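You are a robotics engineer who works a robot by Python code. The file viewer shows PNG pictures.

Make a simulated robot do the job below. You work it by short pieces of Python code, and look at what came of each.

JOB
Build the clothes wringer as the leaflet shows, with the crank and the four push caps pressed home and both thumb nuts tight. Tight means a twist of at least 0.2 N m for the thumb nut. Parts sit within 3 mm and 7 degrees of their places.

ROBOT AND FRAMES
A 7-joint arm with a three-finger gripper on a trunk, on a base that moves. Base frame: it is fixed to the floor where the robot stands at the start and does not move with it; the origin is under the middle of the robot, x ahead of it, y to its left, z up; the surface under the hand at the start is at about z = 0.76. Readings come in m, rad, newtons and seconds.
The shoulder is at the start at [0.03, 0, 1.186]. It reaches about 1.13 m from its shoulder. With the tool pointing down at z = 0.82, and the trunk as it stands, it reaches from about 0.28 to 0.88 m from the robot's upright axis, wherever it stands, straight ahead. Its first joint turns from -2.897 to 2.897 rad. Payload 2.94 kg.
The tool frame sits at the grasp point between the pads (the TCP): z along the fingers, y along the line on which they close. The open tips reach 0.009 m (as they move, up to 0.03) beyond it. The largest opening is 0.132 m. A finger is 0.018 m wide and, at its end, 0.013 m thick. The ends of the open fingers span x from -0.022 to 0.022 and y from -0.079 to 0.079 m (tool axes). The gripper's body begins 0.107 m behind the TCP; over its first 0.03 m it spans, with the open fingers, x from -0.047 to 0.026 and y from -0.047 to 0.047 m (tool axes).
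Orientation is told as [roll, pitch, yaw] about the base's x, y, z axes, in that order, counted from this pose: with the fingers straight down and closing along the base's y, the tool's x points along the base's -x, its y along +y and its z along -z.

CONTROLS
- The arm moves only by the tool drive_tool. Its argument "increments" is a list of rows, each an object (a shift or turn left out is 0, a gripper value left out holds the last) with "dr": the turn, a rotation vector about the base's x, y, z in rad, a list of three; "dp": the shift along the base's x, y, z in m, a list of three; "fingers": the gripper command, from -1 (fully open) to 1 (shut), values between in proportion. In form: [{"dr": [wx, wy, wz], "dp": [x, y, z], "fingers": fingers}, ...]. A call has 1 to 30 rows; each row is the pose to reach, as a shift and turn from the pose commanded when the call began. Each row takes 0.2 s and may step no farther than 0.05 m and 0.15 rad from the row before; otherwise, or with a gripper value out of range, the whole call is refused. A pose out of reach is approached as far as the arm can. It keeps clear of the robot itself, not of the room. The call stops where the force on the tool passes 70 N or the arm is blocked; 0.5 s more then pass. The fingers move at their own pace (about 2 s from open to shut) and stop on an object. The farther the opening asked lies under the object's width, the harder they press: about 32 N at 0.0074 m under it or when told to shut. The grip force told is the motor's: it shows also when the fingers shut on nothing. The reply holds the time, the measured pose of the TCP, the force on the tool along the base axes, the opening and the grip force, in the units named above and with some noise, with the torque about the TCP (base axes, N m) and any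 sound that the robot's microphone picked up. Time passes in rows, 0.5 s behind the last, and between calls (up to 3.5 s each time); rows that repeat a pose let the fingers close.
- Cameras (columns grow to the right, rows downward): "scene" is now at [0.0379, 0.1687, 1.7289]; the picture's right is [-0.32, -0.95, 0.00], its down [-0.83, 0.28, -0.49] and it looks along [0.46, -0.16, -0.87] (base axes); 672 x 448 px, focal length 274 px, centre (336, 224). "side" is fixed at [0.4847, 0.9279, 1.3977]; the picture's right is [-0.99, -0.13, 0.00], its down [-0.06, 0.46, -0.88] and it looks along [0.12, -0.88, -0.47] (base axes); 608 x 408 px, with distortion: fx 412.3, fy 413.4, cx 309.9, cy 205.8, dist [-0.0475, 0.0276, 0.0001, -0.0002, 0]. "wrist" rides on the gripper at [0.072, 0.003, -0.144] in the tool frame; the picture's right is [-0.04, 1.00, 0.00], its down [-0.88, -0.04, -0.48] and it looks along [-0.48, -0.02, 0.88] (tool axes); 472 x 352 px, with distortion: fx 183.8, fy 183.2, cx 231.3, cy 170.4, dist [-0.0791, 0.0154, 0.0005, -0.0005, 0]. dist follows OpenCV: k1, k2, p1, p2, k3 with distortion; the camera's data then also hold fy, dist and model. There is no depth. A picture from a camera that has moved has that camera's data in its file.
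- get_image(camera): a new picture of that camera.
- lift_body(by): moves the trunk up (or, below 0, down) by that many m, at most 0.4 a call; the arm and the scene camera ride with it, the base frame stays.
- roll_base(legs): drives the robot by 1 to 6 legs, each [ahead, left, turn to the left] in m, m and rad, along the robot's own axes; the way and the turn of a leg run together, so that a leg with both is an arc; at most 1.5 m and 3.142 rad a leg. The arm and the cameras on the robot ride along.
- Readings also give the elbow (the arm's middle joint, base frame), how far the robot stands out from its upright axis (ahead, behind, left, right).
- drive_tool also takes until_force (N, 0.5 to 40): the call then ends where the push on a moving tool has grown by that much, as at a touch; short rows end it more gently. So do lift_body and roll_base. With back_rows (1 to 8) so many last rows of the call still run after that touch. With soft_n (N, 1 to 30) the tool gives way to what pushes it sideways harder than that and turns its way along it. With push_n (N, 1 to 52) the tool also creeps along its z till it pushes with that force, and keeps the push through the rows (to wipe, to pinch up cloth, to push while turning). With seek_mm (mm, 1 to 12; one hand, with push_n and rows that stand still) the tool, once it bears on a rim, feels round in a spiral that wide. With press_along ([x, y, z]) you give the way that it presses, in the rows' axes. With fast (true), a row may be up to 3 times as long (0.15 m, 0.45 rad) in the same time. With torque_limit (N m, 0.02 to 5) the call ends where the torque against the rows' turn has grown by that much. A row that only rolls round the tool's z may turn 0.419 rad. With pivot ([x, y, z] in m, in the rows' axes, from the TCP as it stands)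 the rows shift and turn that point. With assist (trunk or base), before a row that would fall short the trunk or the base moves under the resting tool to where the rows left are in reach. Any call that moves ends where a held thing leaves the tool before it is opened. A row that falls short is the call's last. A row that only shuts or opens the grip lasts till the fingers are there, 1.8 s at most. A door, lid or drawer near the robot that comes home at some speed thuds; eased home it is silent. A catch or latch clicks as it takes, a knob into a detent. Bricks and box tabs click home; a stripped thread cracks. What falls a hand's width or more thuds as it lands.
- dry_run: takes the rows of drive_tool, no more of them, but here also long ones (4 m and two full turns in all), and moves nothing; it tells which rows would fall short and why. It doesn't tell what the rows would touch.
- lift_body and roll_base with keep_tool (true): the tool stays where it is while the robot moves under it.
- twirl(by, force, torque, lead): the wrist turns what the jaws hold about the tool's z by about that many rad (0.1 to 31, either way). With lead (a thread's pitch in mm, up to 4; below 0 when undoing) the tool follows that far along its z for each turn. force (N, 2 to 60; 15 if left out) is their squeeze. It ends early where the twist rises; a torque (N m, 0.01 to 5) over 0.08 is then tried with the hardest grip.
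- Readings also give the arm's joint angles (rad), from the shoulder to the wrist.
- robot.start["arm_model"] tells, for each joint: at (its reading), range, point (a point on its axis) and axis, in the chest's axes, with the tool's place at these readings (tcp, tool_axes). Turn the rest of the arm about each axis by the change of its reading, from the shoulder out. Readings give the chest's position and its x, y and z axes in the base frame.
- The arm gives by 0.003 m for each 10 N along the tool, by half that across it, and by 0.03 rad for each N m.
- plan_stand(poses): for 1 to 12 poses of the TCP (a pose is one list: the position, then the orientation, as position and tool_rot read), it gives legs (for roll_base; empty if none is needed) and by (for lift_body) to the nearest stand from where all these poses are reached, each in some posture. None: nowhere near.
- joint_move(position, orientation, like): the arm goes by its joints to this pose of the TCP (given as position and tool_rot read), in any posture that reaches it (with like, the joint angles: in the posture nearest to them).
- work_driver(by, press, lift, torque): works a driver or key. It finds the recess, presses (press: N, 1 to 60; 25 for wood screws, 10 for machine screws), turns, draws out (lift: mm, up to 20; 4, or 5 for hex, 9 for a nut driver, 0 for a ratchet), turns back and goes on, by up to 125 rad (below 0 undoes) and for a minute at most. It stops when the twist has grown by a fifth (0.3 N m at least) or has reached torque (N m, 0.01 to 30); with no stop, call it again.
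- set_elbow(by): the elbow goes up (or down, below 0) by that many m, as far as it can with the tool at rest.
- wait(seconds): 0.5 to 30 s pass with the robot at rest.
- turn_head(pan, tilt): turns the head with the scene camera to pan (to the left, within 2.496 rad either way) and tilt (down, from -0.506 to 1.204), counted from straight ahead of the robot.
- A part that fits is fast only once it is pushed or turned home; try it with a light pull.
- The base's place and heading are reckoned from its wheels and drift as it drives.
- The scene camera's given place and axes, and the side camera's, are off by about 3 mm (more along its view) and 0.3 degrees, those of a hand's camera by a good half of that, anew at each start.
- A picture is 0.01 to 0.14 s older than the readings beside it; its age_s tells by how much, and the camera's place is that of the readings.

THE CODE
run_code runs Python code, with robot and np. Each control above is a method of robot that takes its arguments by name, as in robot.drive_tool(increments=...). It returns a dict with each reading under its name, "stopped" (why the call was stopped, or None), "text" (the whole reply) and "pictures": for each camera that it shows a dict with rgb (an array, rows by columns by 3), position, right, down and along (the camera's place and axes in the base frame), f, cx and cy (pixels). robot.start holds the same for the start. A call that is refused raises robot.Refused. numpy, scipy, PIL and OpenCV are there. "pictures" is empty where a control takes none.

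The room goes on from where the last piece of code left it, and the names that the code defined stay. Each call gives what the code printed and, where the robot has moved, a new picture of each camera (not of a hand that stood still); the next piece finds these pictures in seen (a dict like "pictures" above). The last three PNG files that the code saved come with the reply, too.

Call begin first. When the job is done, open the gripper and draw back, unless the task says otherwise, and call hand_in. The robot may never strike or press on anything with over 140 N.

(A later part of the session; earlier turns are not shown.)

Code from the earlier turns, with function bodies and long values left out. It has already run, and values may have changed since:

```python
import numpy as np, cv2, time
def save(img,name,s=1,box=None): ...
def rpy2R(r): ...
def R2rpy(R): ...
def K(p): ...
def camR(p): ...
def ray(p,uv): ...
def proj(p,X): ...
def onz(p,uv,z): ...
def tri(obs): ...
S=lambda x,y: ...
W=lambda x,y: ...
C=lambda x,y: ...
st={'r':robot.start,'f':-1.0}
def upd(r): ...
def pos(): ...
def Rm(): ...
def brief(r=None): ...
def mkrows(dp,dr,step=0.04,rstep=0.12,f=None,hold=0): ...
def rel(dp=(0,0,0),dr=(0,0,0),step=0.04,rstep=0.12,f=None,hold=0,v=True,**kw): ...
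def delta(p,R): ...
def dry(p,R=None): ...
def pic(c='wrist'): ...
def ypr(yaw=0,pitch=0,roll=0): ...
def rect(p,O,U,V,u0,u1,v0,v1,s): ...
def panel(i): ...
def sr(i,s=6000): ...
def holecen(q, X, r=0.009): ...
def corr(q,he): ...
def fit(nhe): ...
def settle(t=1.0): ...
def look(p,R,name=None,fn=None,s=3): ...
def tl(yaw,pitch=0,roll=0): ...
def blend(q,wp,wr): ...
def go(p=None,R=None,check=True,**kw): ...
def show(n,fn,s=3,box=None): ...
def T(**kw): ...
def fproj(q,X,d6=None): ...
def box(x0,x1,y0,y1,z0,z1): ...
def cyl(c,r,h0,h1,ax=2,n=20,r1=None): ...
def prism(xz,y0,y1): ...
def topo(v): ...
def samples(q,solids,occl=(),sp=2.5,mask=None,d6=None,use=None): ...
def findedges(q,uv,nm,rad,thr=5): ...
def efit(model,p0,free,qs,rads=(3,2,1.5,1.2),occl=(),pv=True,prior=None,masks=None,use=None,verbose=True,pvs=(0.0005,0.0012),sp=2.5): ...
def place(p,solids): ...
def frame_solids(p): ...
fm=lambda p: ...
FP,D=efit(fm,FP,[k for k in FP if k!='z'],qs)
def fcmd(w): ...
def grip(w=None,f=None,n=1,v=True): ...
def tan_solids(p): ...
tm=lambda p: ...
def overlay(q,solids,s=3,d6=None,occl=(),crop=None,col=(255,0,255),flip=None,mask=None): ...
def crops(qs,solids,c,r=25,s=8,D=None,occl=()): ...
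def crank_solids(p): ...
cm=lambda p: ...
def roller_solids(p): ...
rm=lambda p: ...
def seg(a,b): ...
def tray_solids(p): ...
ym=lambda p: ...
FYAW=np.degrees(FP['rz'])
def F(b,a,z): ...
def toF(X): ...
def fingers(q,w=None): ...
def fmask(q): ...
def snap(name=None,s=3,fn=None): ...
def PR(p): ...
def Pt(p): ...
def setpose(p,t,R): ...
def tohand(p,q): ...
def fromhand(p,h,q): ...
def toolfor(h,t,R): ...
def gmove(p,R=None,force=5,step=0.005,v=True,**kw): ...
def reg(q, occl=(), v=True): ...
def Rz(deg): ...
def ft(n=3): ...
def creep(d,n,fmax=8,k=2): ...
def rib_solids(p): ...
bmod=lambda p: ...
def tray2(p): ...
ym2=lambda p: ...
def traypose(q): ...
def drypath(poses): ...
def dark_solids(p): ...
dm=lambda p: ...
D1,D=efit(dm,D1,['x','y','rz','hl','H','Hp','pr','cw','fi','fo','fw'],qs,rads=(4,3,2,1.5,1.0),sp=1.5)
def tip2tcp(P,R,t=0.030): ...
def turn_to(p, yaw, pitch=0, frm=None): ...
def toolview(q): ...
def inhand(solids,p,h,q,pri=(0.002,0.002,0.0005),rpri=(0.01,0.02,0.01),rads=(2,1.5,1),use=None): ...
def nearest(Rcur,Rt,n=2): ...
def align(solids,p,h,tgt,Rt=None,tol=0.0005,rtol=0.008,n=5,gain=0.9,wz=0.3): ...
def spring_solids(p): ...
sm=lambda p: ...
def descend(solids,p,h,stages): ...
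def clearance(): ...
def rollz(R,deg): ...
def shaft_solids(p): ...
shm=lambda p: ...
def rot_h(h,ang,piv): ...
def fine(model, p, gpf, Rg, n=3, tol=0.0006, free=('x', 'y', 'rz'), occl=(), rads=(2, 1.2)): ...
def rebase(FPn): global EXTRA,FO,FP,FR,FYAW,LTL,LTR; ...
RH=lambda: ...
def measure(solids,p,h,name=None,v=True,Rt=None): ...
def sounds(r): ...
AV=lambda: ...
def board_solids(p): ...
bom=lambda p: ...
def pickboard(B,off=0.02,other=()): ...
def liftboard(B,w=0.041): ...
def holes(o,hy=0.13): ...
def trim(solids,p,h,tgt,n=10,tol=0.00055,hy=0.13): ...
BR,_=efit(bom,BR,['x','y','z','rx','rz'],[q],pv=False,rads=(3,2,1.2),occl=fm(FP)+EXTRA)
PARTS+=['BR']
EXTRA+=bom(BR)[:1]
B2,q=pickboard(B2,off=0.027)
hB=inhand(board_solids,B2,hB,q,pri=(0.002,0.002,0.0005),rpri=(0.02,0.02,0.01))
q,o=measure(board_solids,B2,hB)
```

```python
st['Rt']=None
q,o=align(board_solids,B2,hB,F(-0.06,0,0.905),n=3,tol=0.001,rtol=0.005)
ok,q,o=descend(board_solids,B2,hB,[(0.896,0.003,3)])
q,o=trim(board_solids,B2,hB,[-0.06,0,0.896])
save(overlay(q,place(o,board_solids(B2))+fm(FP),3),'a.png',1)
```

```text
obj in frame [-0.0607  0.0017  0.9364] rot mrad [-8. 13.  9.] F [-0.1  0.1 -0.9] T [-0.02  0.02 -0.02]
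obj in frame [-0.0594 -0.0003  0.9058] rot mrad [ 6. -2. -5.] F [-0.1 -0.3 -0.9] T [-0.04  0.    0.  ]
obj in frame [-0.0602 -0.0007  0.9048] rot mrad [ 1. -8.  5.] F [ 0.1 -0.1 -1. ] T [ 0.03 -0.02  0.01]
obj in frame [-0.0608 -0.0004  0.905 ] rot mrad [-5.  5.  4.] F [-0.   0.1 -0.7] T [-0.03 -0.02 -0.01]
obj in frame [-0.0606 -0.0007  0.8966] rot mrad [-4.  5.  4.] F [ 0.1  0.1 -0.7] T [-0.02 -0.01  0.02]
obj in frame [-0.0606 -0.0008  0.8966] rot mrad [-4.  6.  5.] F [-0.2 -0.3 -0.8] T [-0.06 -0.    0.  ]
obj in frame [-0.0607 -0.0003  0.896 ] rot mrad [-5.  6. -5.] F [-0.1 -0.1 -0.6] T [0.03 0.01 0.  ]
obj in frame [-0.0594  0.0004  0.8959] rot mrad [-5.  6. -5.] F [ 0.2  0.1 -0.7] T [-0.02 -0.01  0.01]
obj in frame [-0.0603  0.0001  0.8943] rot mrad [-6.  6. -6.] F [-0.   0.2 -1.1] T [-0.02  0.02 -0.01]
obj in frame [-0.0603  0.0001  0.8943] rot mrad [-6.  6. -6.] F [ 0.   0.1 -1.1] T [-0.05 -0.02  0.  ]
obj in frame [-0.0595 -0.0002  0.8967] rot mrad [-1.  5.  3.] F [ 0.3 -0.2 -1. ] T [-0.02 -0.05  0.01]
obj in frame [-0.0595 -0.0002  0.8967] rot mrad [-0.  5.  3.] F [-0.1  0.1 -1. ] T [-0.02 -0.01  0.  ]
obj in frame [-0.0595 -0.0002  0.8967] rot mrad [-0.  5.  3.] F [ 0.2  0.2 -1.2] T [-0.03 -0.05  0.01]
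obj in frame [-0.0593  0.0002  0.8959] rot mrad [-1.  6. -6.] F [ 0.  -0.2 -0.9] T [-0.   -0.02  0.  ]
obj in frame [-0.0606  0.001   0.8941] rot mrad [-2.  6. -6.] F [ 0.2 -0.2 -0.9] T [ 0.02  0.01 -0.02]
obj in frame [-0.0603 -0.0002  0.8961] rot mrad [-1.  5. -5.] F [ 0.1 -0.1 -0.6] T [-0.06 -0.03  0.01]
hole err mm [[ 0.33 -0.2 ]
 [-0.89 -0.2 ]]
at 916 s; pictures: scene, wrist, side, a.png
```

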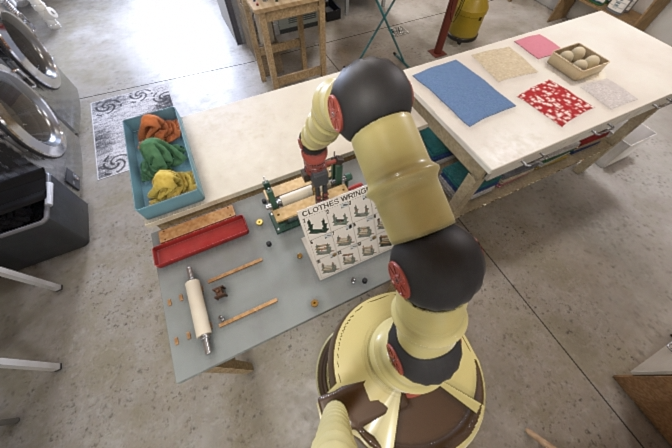

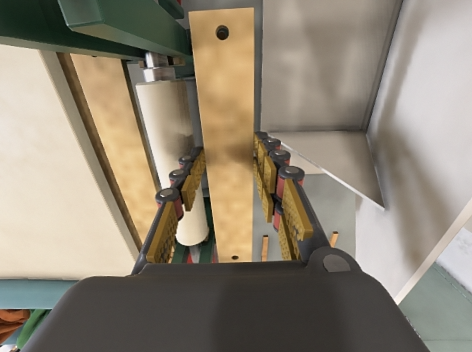

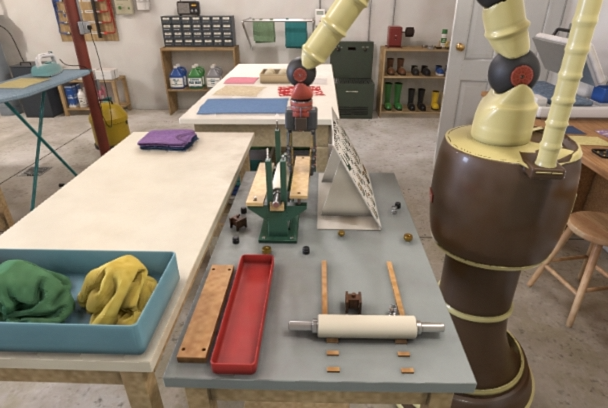

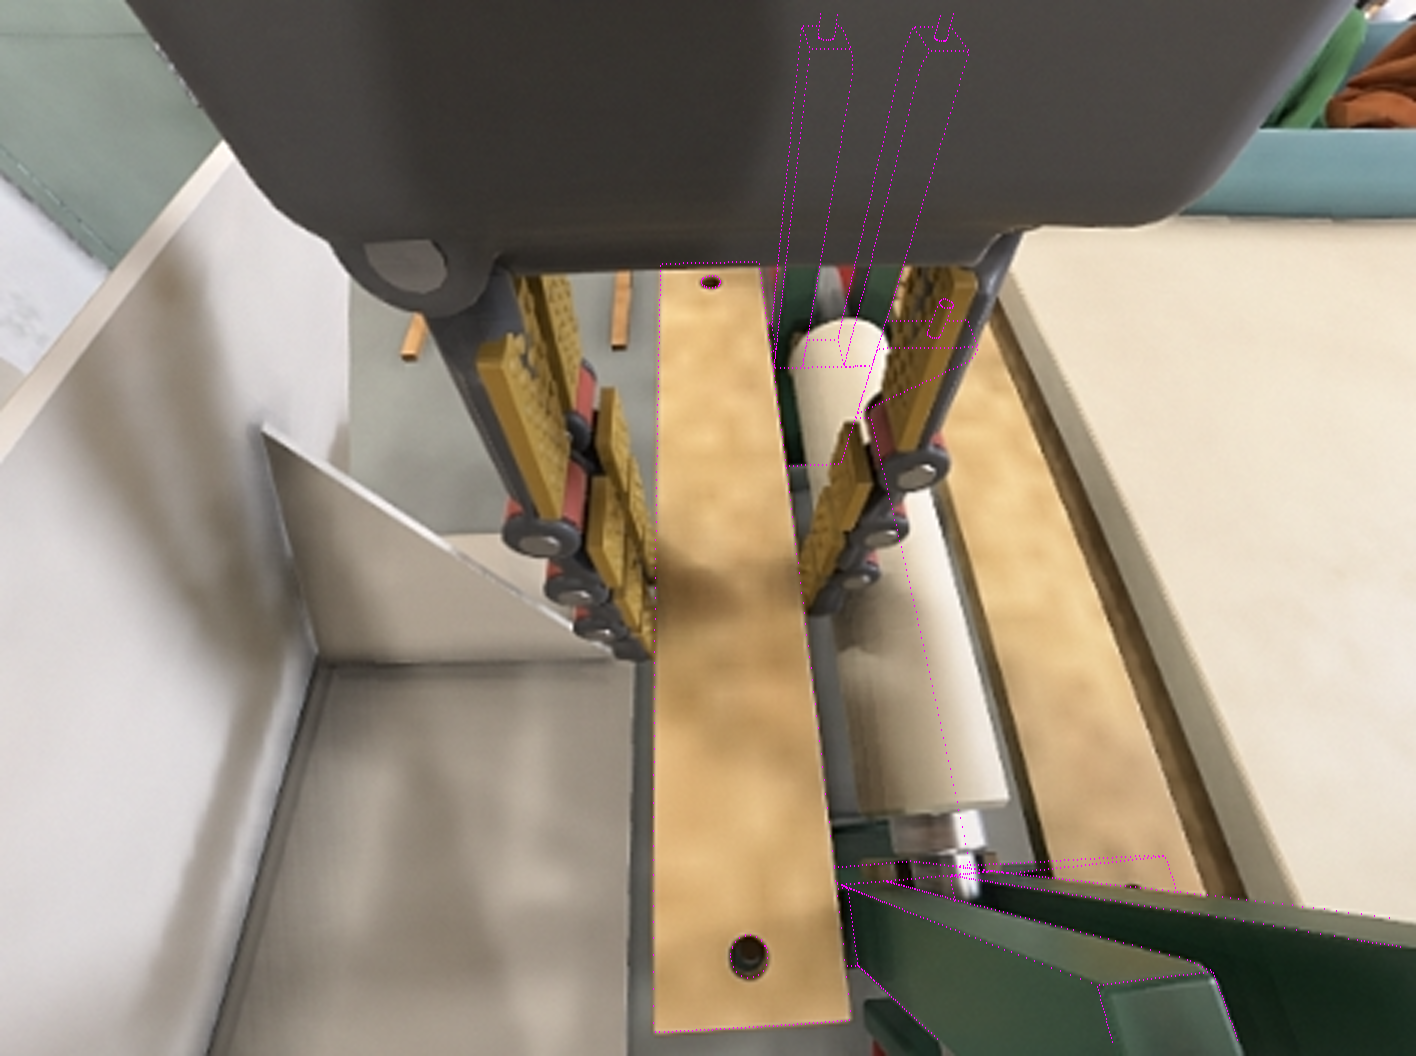

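```python
ok,q,o=descend(board_solids,B2,hB,[(0.892,0.001,3),(0.888,0.001,3),(0.884,0.001,3),(0.880,0.001,3)])
print(ok)
save(overlay(q,place(o,board_solids(B2))+fm(FP),3),'a.png',1)
```

```text
obj in frame [-0.0604 -0.0004  0.8926] rot mrad [-1.  4. -5.] F [ 0.1  0.2 -1. ] T [-0.01  0.02 -0.02]
obj in frame [-0.0606 -0.0001  0.8871] rot mrad [-2.  3.  1.] F [ 1.5  0.6 -0.8] T [ 0.01 -0.05  0.01]
obj in frame [-0.0606  0.0004  0.8847] rot mrad [-4.  4.  1.] F [ 1.1 -0.5 -0.6] T [-0.08 -0.05  0.05]
obj in frame [-0.0606  0.0003  0.8806] rot mrad [-3.  4. -0.] F [ 0.7 -0.1 -1.2] T [-0.01 -0.02  0.04]
True
at 924 s; pictures: scene, wrist, side, a.png
```

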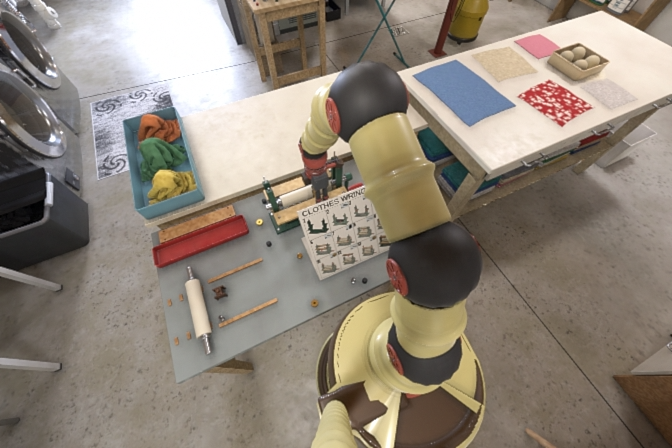

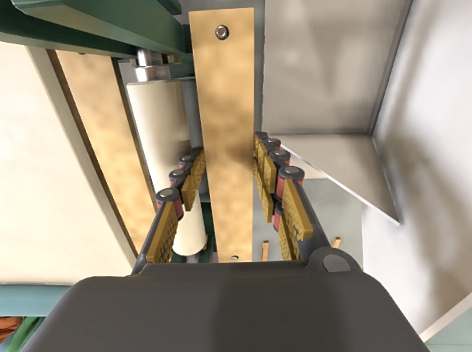

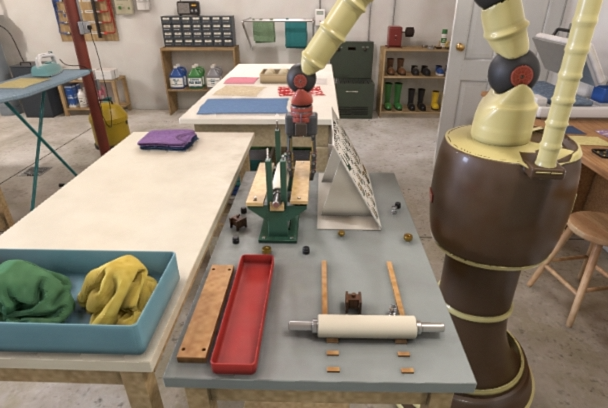

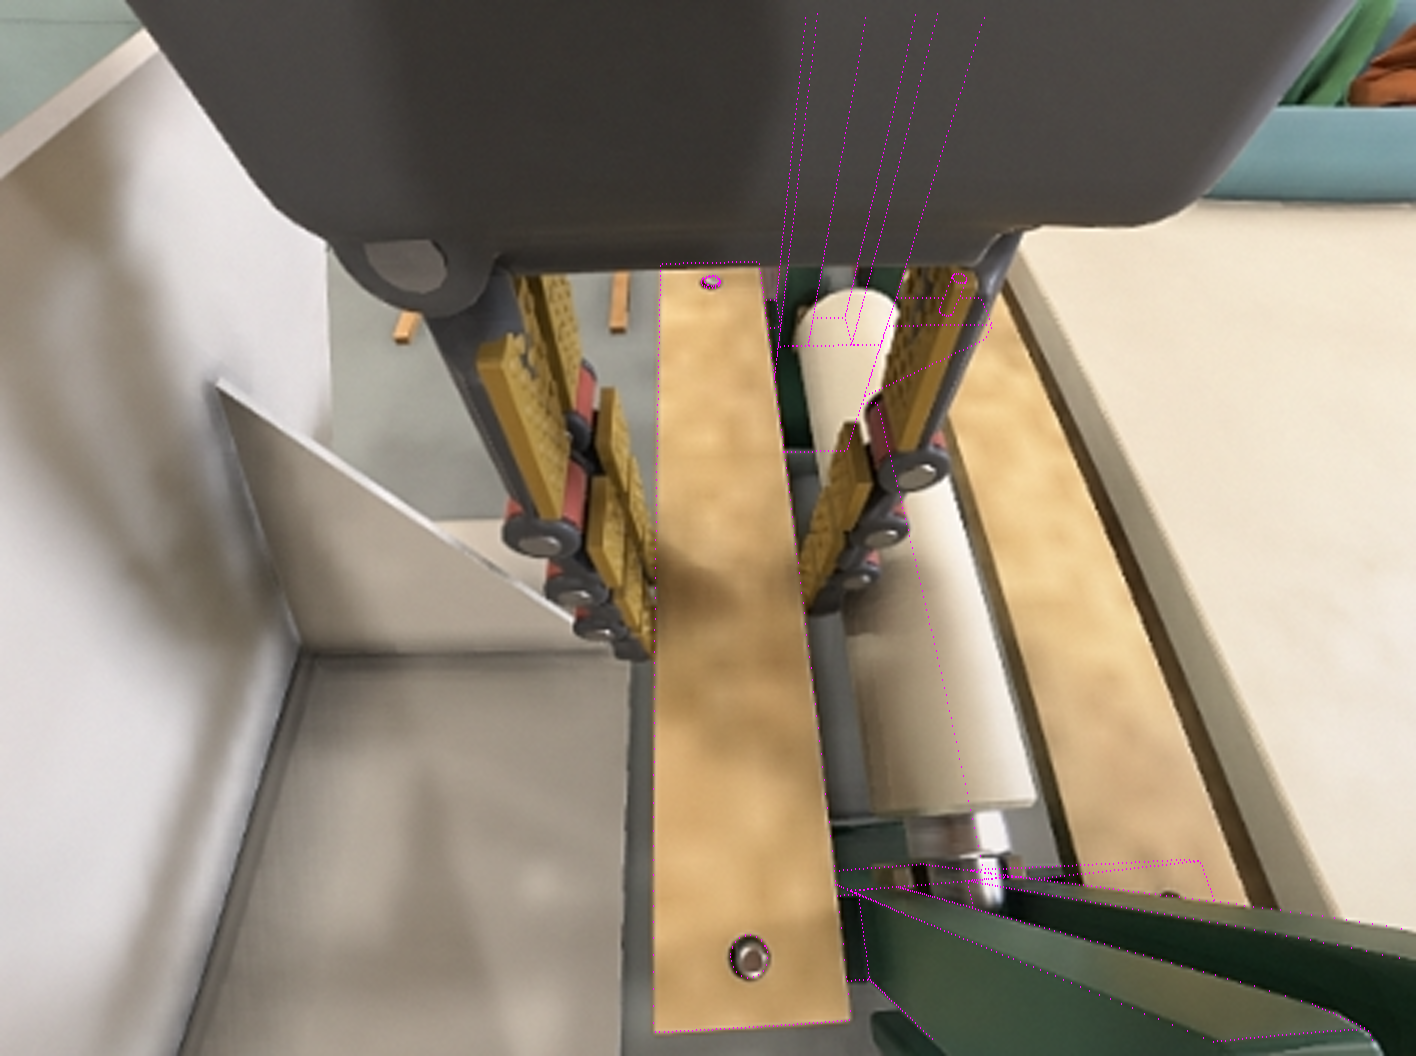

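```python
ok,q,o=descend(board_solids,B2,hB,[(0.877,0.001,2)])
grip(0.051,n=2); print(ft(2))
r=rel([0,0,0.05],step=0.004,until_force=4)
settle(); q=snap(); q=reg(q,occl=EXTRA+place(o,board_solids(B2)))
BF=dict(o); BF.update(z=0.872,rx=0,ry=0)
BF,_=efit(bom,BF,['x','y','z','rz','rx'],[q],rads=(3,2,1.2),pv=False,occl=fm(FP)[:0])
print(toF(Pt(BF)),np.degrees(BF['rz']))
save(overlay(q,bom(BF)+fm(FP),3),'a.png',1)
```

```text
p [ 0.6667 -0.2191  0.9101] rpy [-0.004  0.003  1.684] F [0.3, -0.2, -1.0] T [-0.02, -0.01, -0.02] w 0.0478 27.2 stop: stopped in row 4: the force on the tool changed by as much as was asked; the commanded pose now lies on the row's line, as far along as the tool got ["joints allow a turn about the tool's z of: [4.538, -1.396]", "stopped in row 4: the force on the tool changed by as much as was asked; the commanded pose now lies on the row's line, as far along as the tool got"]
obj in frame [-0.06    0.0001  0.8781] rot mrad [-3.  6. -2.] F [ 0.1  0.3 -0.9] T [-0.   -0.01  0.01]
p [ 0.667  -0.2218  0.9102] rpy [-0.004  0.003  1.684] F [-0.7, -1.0, 0.8] T [0.01, 0.0, 0.0] w 0.0513 0.1 stop: None ['mean force: [-0.56, -0.11, -0.14]', "joints allow a turn about the tool's z of: [4.538, -1.396]"]
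(array([-1.034 ,  0.0261, -0.04  ]), array([0.0073, 0.0193, 0.005 ]))
p [ 0.6667 -0.2209  0.9593] rpy [-0.004  0.003  1.684] F [-0.3, 0.5, 0.1] T [-0.03, -0.02, 0.02] w 0.0513 0.1 stop: None ["joints allow a turn about the tool's z of: [4.538, -1.396]"]
reg dTCP mm [ 0.3 -0.5 -0.7] mrad [ 0.9 -0.9 -0.2]
x=0.6645(0.1) y=-0.1937(0.2) z=0.8704(0.6) rz=0.1184(1.1) rx=-0.0044(6.0) n [253]
[-0.0602 -0.0005  0.8704] 6.781374526620941
at 932 s; pictures: scene, wrist, side, a.png
```

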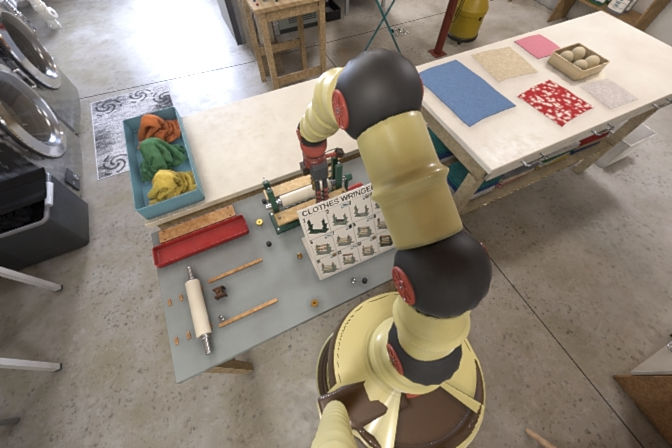

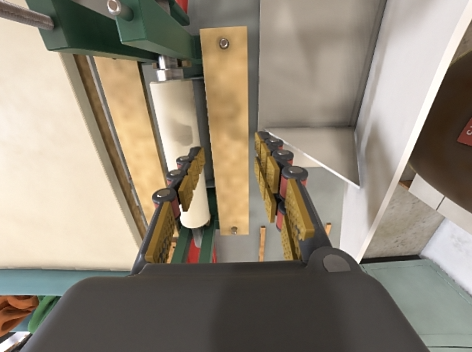

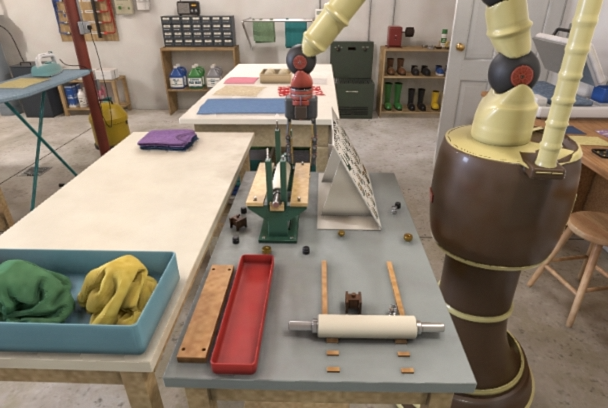

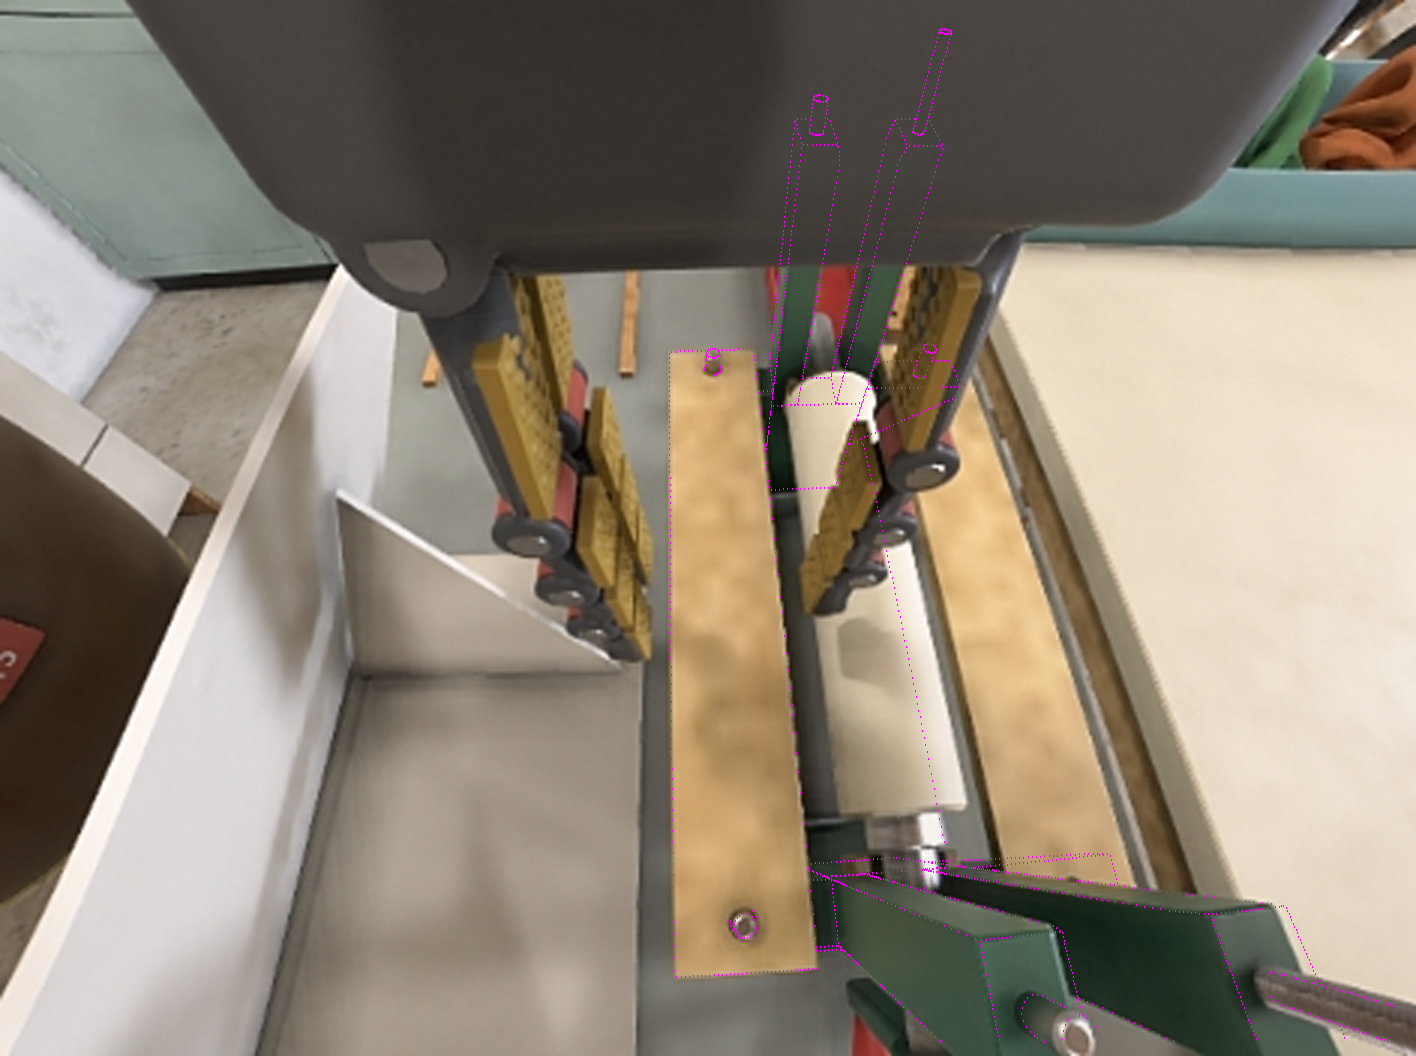

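```python
EXTRA=EXTRA+bom(BF); PARTS.append('BF') if isinstance(PARTS,list) else None
go(F(-0.06,-0.027,1.10),tl(FYAW+90),v=False)
go([0.60,0.02,1.10],tl(30),v=False)
grip(0.04,v=False)
q1=look([0.63,0.0,0.90],tl(FYAW),'c1','a.png')
print(PARTS)
```

```text
['TRAY', 'TBR', 'TBL', 'RLp', 'RU', 'D1', 'S1', 'CK', 'BR', 'BF']
at 939 s; pictures: scene, wrist, side, a.png
```

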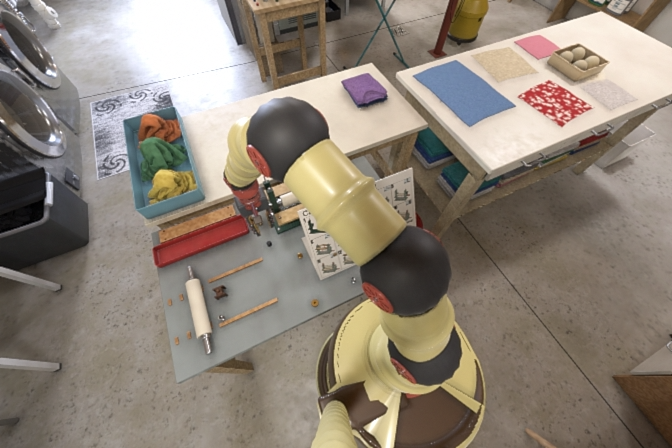

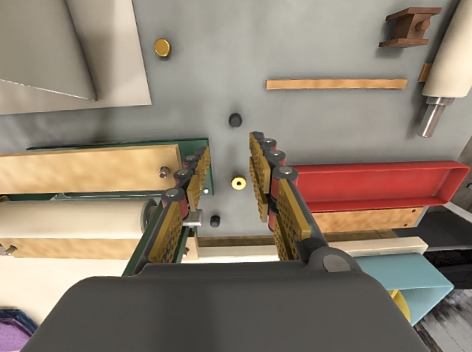

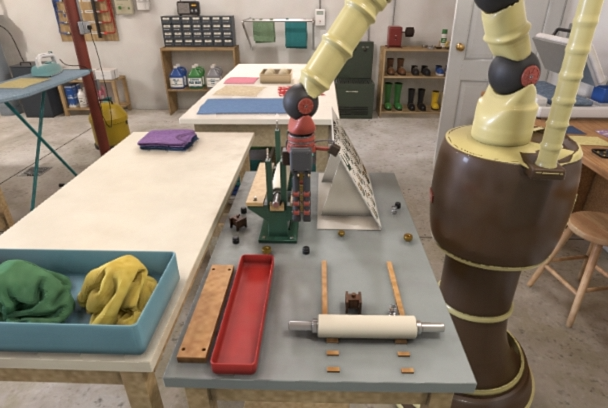

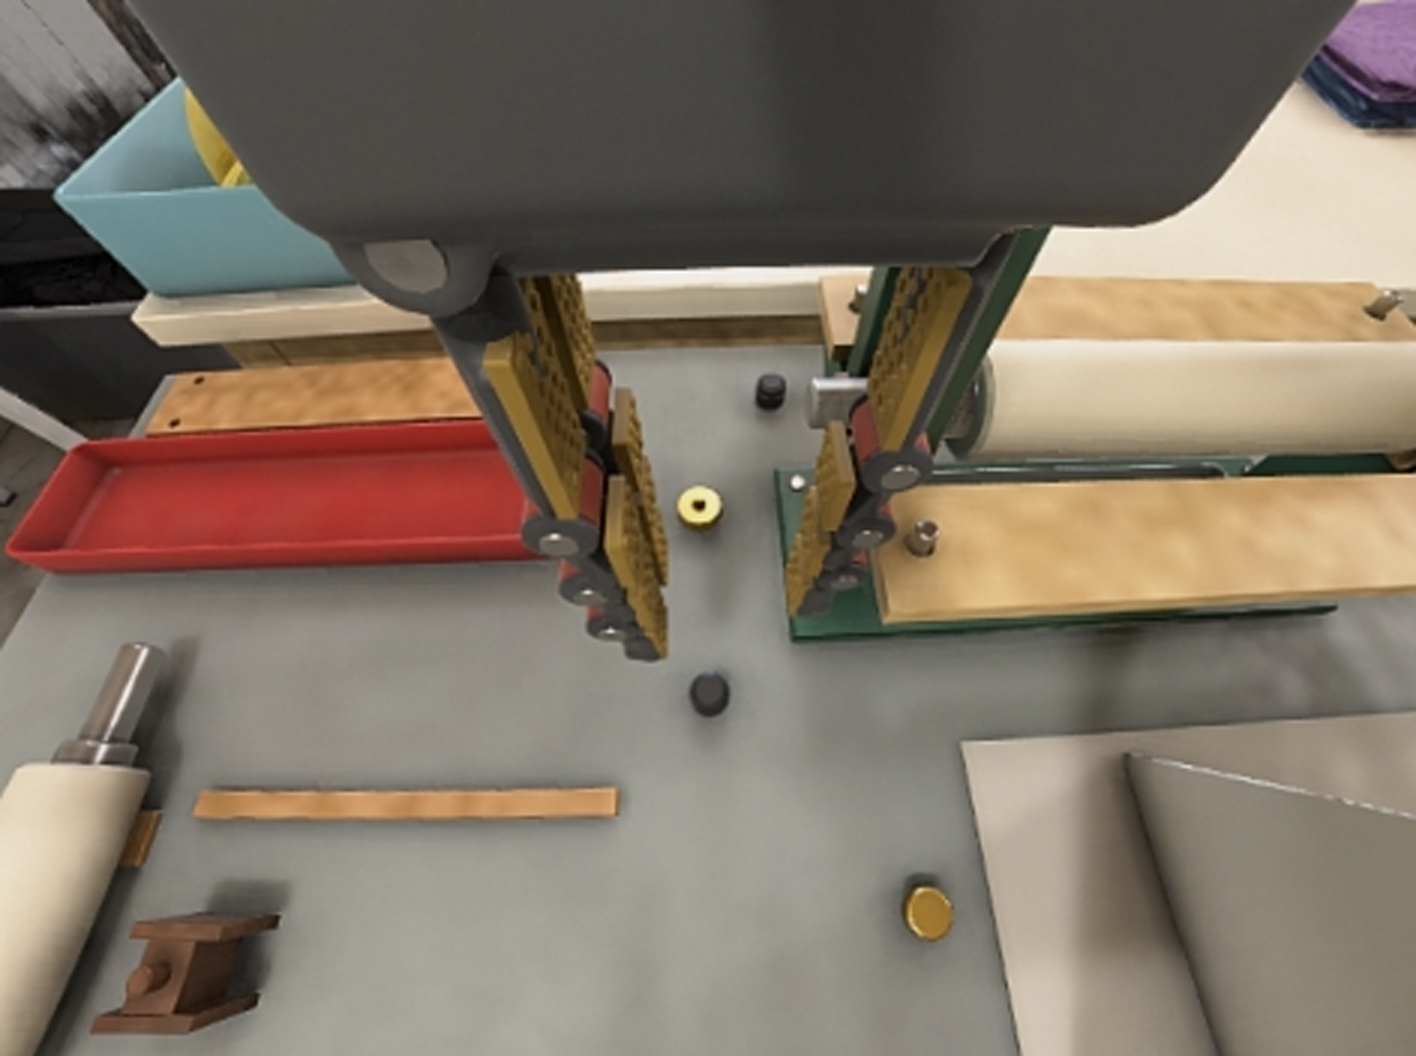

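```python
X=onz(q1,W(709,695),0.768); print(X)
q2=look([X[0]-0.05,X[1]+0.005,0.825],tl(FYAW),'c2')
q3=look([X[0],X[1],0.825],tl(FYAW),'c3','b.png')
def cap_solids(p): return [cyl((0,0),p['r'],0,p['h1'],n=24),cyl((0,0),p['r'],p['h1'],p['h'],n=24,r1=p['r1'])]
capm=lambda p:place(p,cap_solids(p))
C1=dict(x=X[0],y=X[1],z=0.76,r=0.009,h1=0.014,h=0.017,r1=0.007)
save(crops([q1,q2,q3],capm(C1),Pt(C1)+[0,0,0.008],r=18,s=12),'a.png',1)
```

```text
[0.6188 0.0067 0.768 ]
at 943 s; pictures: scene, wrist, side, b.png, a.png
```

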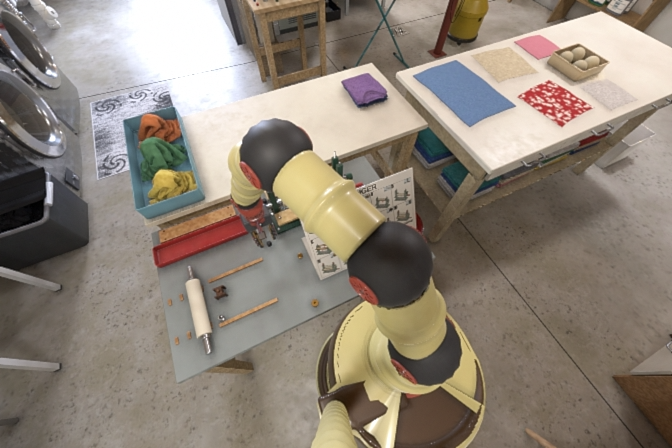

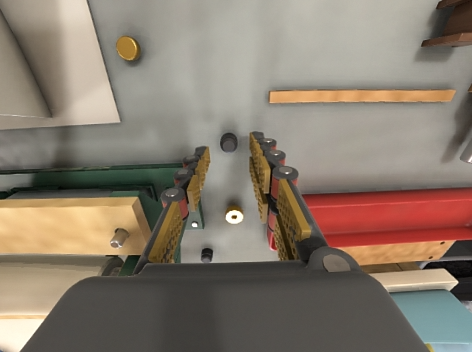

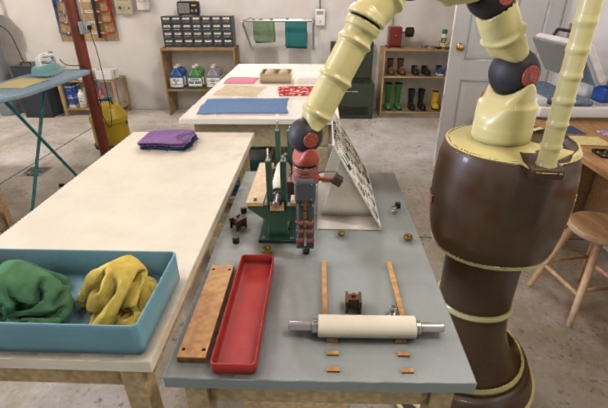

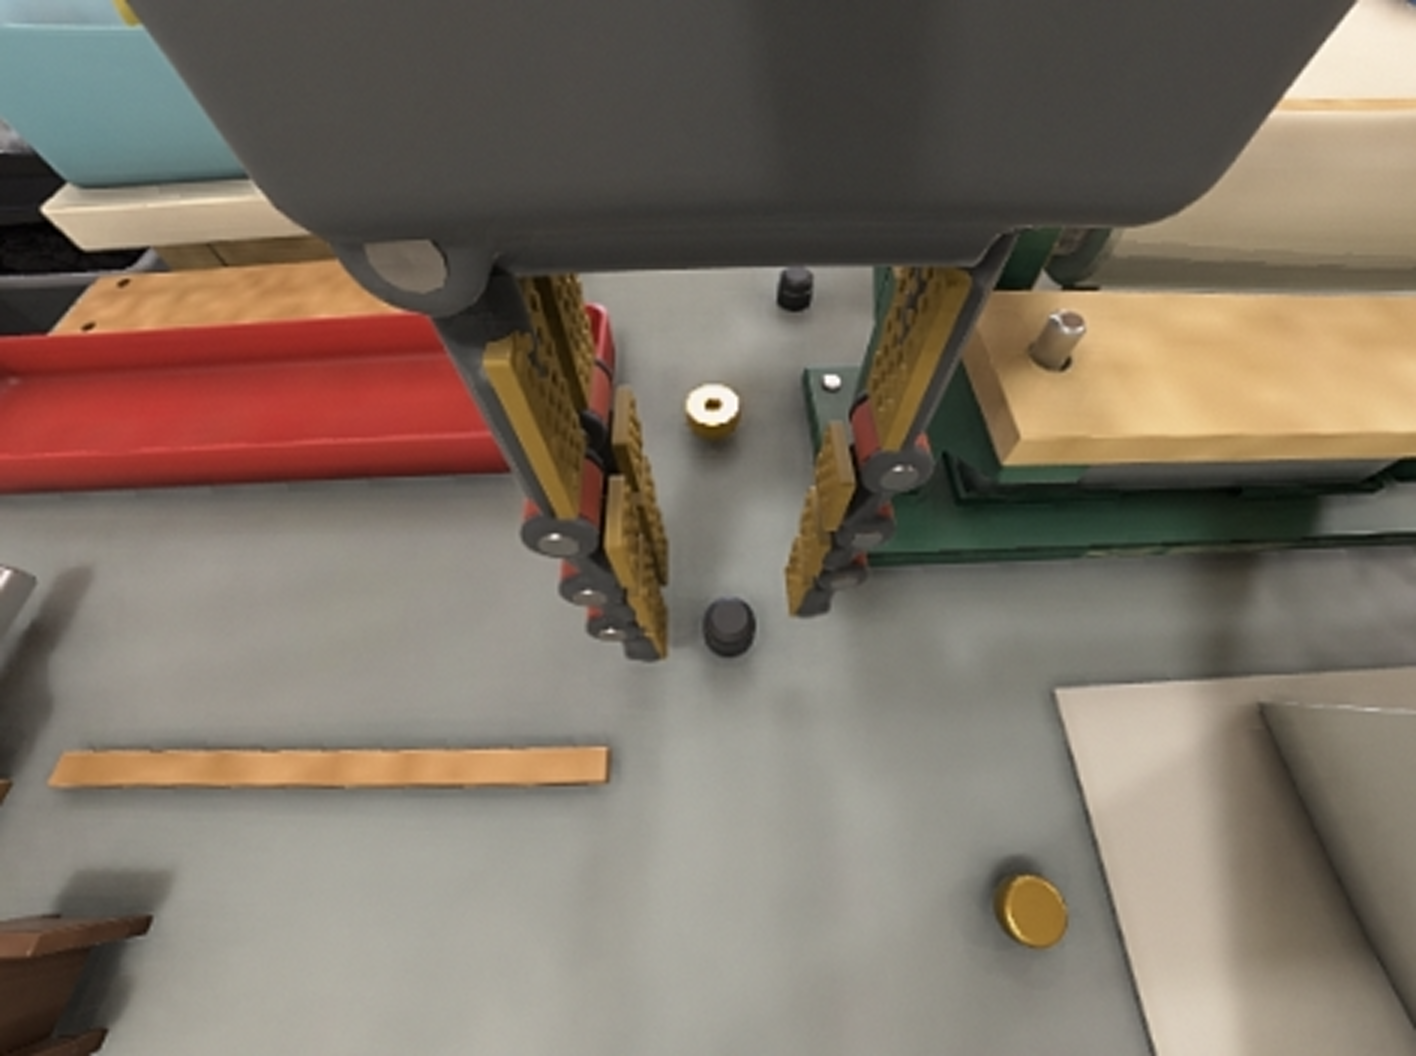

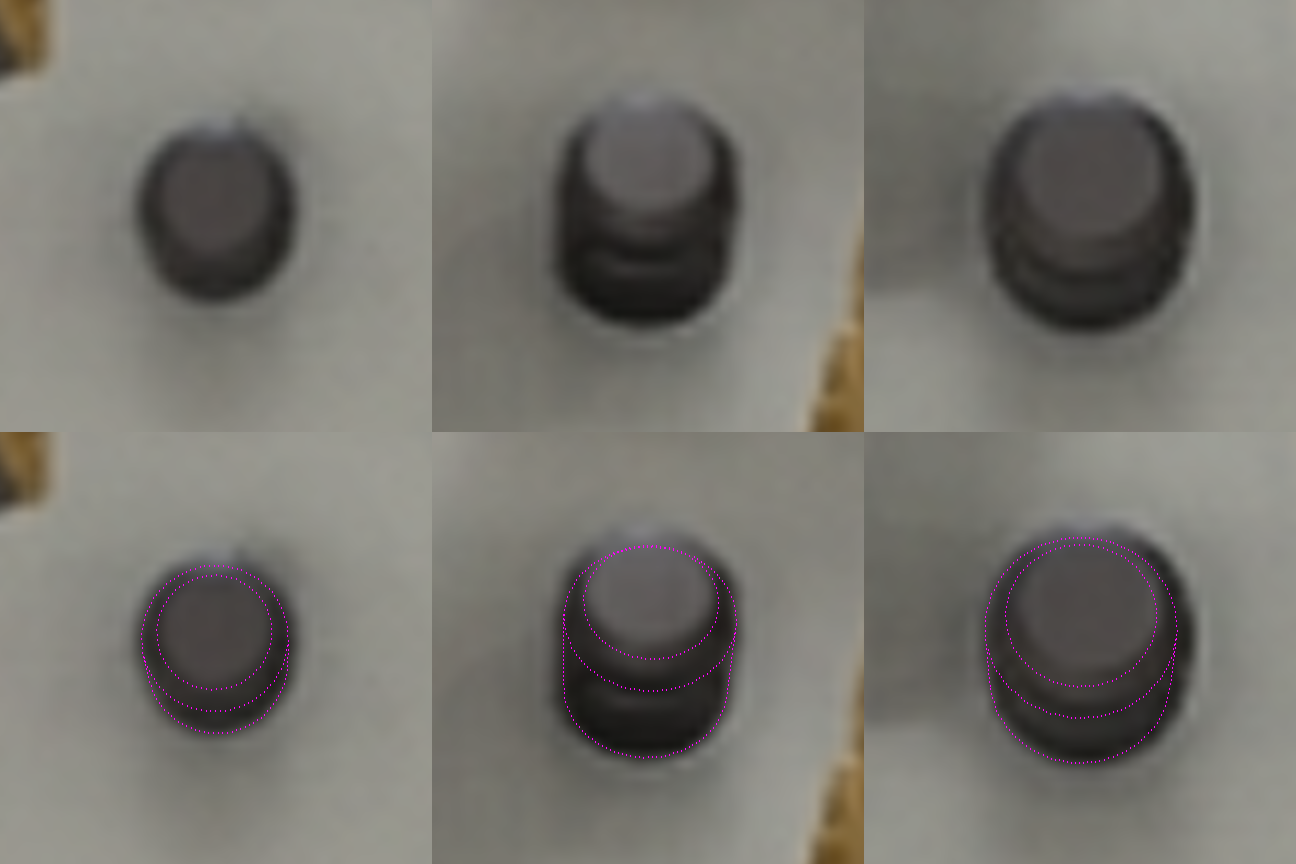

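```python
C1.update(r=0.0095,h=0.020,h1=0.017,r1=0.0068)
C1,D=efit(capm,C1,['x','y','r','h','h1','r1'],[q1,q2,q3],rads=(1.5,1,0.8),sp=1)
save(crops([q1,q2,q3],capm(C1),Pt(C1)+[0,0,0.008],r=18,s=12,D=D),'a.png',1)
```

```text
x=0.6194(0.5) y=0.0064(0.3) r=0.0099(0.1) h=0.0204(0.9) h1=0.0133(0.8) r1=0.0071(0.2) n [86, 92, 145]
at 943 s; pictures: a.png
```

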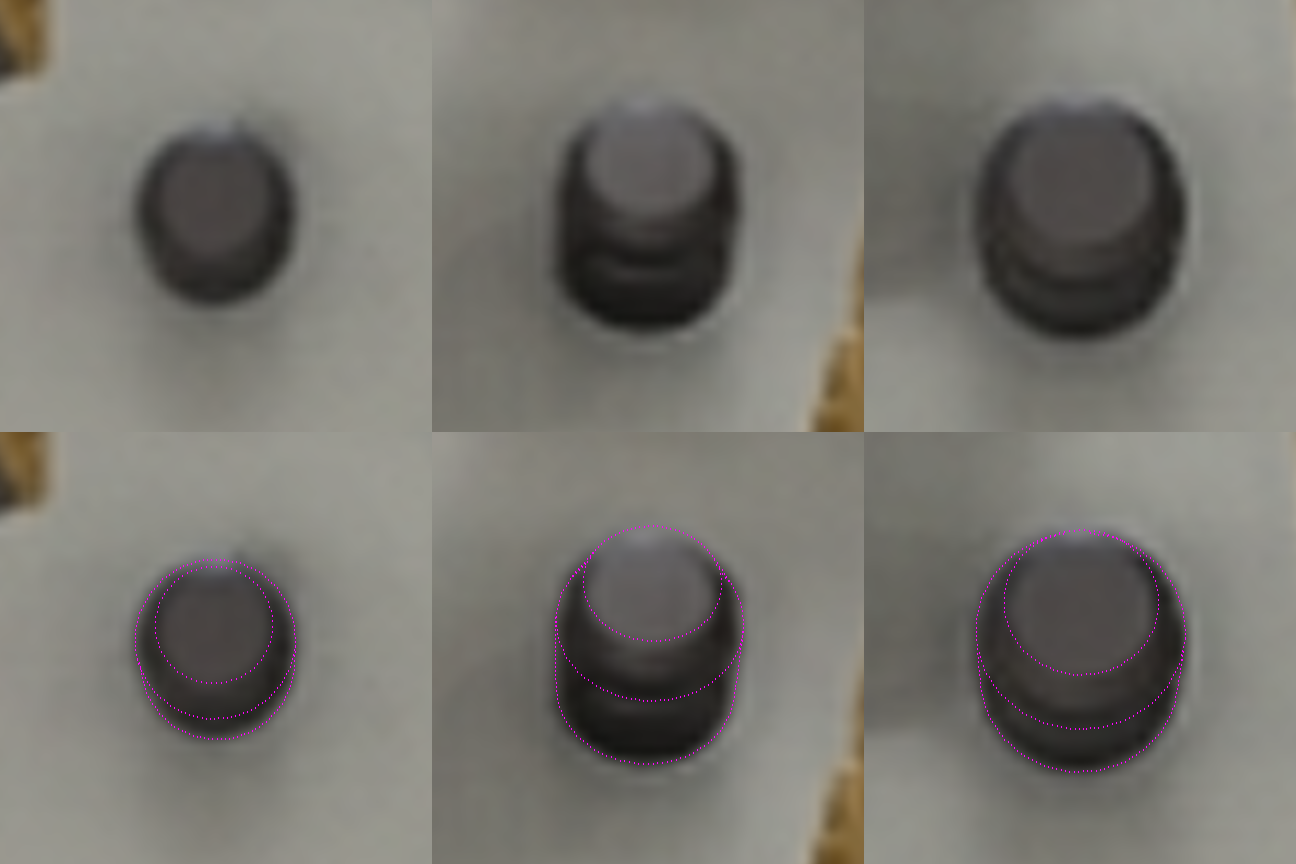

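```python
C1.update(r=0.0098,h=0.020,h1=0.0145,r1=0.007,rx=0,ry=0,rz=0)
CAP=dict(C1)
def pickcyl(p,model,solids,Rg,zt,w0,wg,occl=(),lift=0.03):
    # zt: TCP height over the part's base
    grip(w0,v=False)
    gf=lambda p:Pt(p)+[0,0,zt]
    p,q=fine(model,p,lambda p:gf(p)+[0,0,0.022],Rg,n=2,tol=0.0012,free=('x','y'),occl=occl,rads=(3,2,1.2))
    p,q=fine(model,p,gf,Rg,n=3,tol=0.0008,free=('x','y'),occl=occl,rads=(1.5,1))
    return p,q
C1,q=pickcyl(C1,capm,cap_solids,tl(FYAW),0.0325,0.032,0.012)
save(crops([q],capm(C1),Pt(C1)+[0,0,0.008],r=40,s=8),'a.png',1); print(pos())
```

```text
err mm [ -1.   -1.5 -10.8] mrad [ 1.  4. -3.]
err mm [ 1.1  0.8 -0.4] mrad [ 1.  5. -3.]
err mm [-1.  -0.1  0.4] mrad [ 1.  4. -3.]
err mm [ -0.9  -0.  -21.6] mrad [ 2.  4. -3.]
err mm [-0.3  0.1 -0.7] mrad [ 0.  4. -3.]
[0.6199 0.007  0.7936]
at 953 s; pictures: scene, wrist, side, a.png
```

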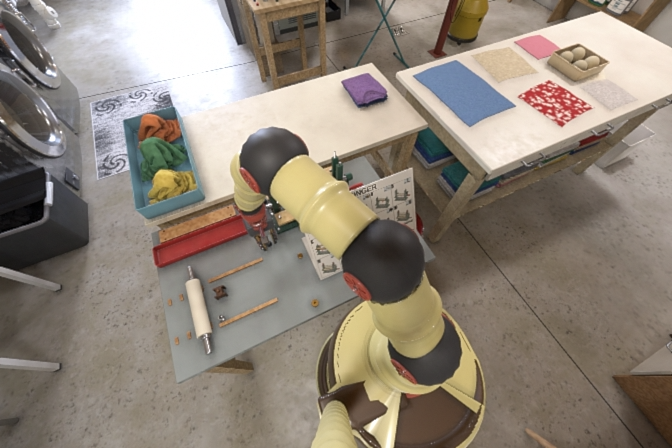

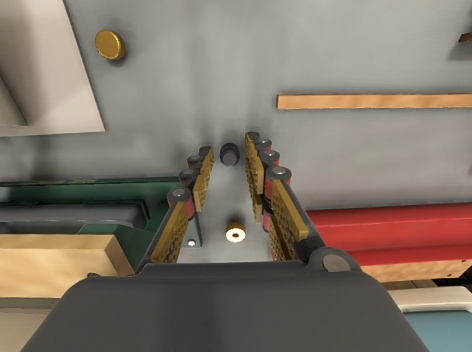

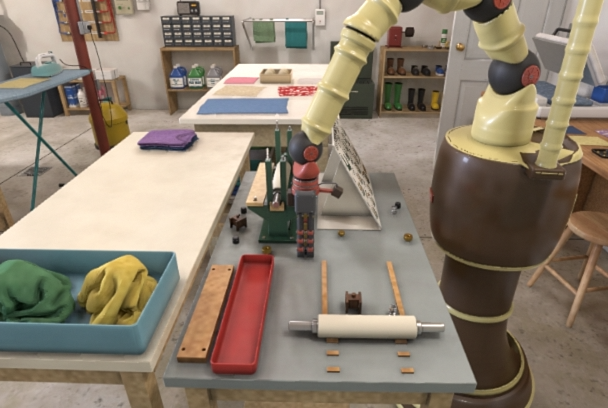

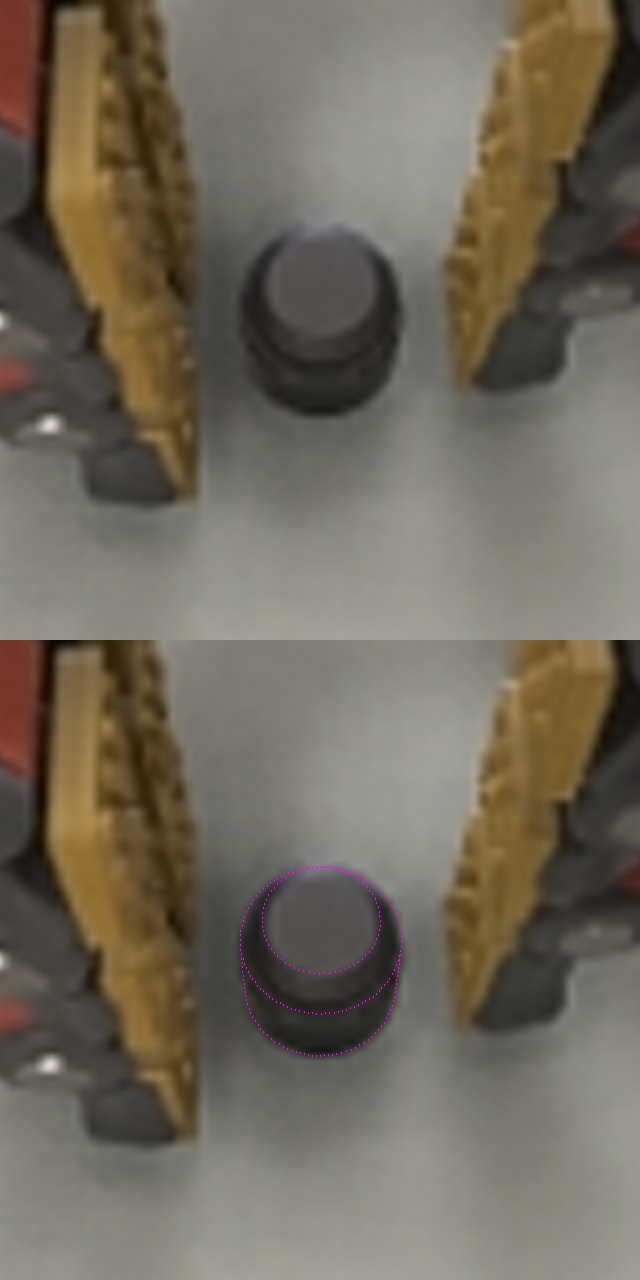

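```python
grip(0.024,v=False); grip(0.012,n=2); settle(); q=snap()
h0=tohand(C1,q); print(h0[0])
rel([0,0,0.03],step=0.005,v=False); settle(); q=snap()
h0=(h0[0],np.diag([-1.,1,-1]))
hC=inhand(cap_solids,C1,h0,q,pri=(0.001,0.001,0.0005),rpri=(0.01,0.02,0.001),rads=(1.5,1))
print(hC, q['raw']['w'])
o=fromhand(C1,hC,q)
save(crops([q],capm(o),Pt(o)+[0,0,0.008],r=30,s=10),'a.png',1)
```

```text
p [0.6197 0.0072 0.7929] rpy [-0.004  0.     0.119] F [0.5, 0.1, 0.1] T [-0.03, -0.02, 0.0] w 0.0186 24.2 stop: None ['mean force: [-0.01, 0.0, 0.12]', "joints allow a turn about the tool's z of: [2.618, -3.316]"]
[-0.0003 -0.0001  0.0326]
x=0.0004(0.3) y=-0.0002(0.3) z=0.0327(0.5) rx=-0.0004(9.5) ry=-0.0002(15.8) rz=0.0000(1.0) n [56]
(array([ 0.0004, -0.0002,  0.0327]), array([[-1.    , -0.    ,  0.0002],
       [-0.    ,  1.    , -0.0004],
       [-0.0002, -0.0004, -1.    ]])) 0.0186
at 958 s; pictures: scene, wrist, side, a.png
```

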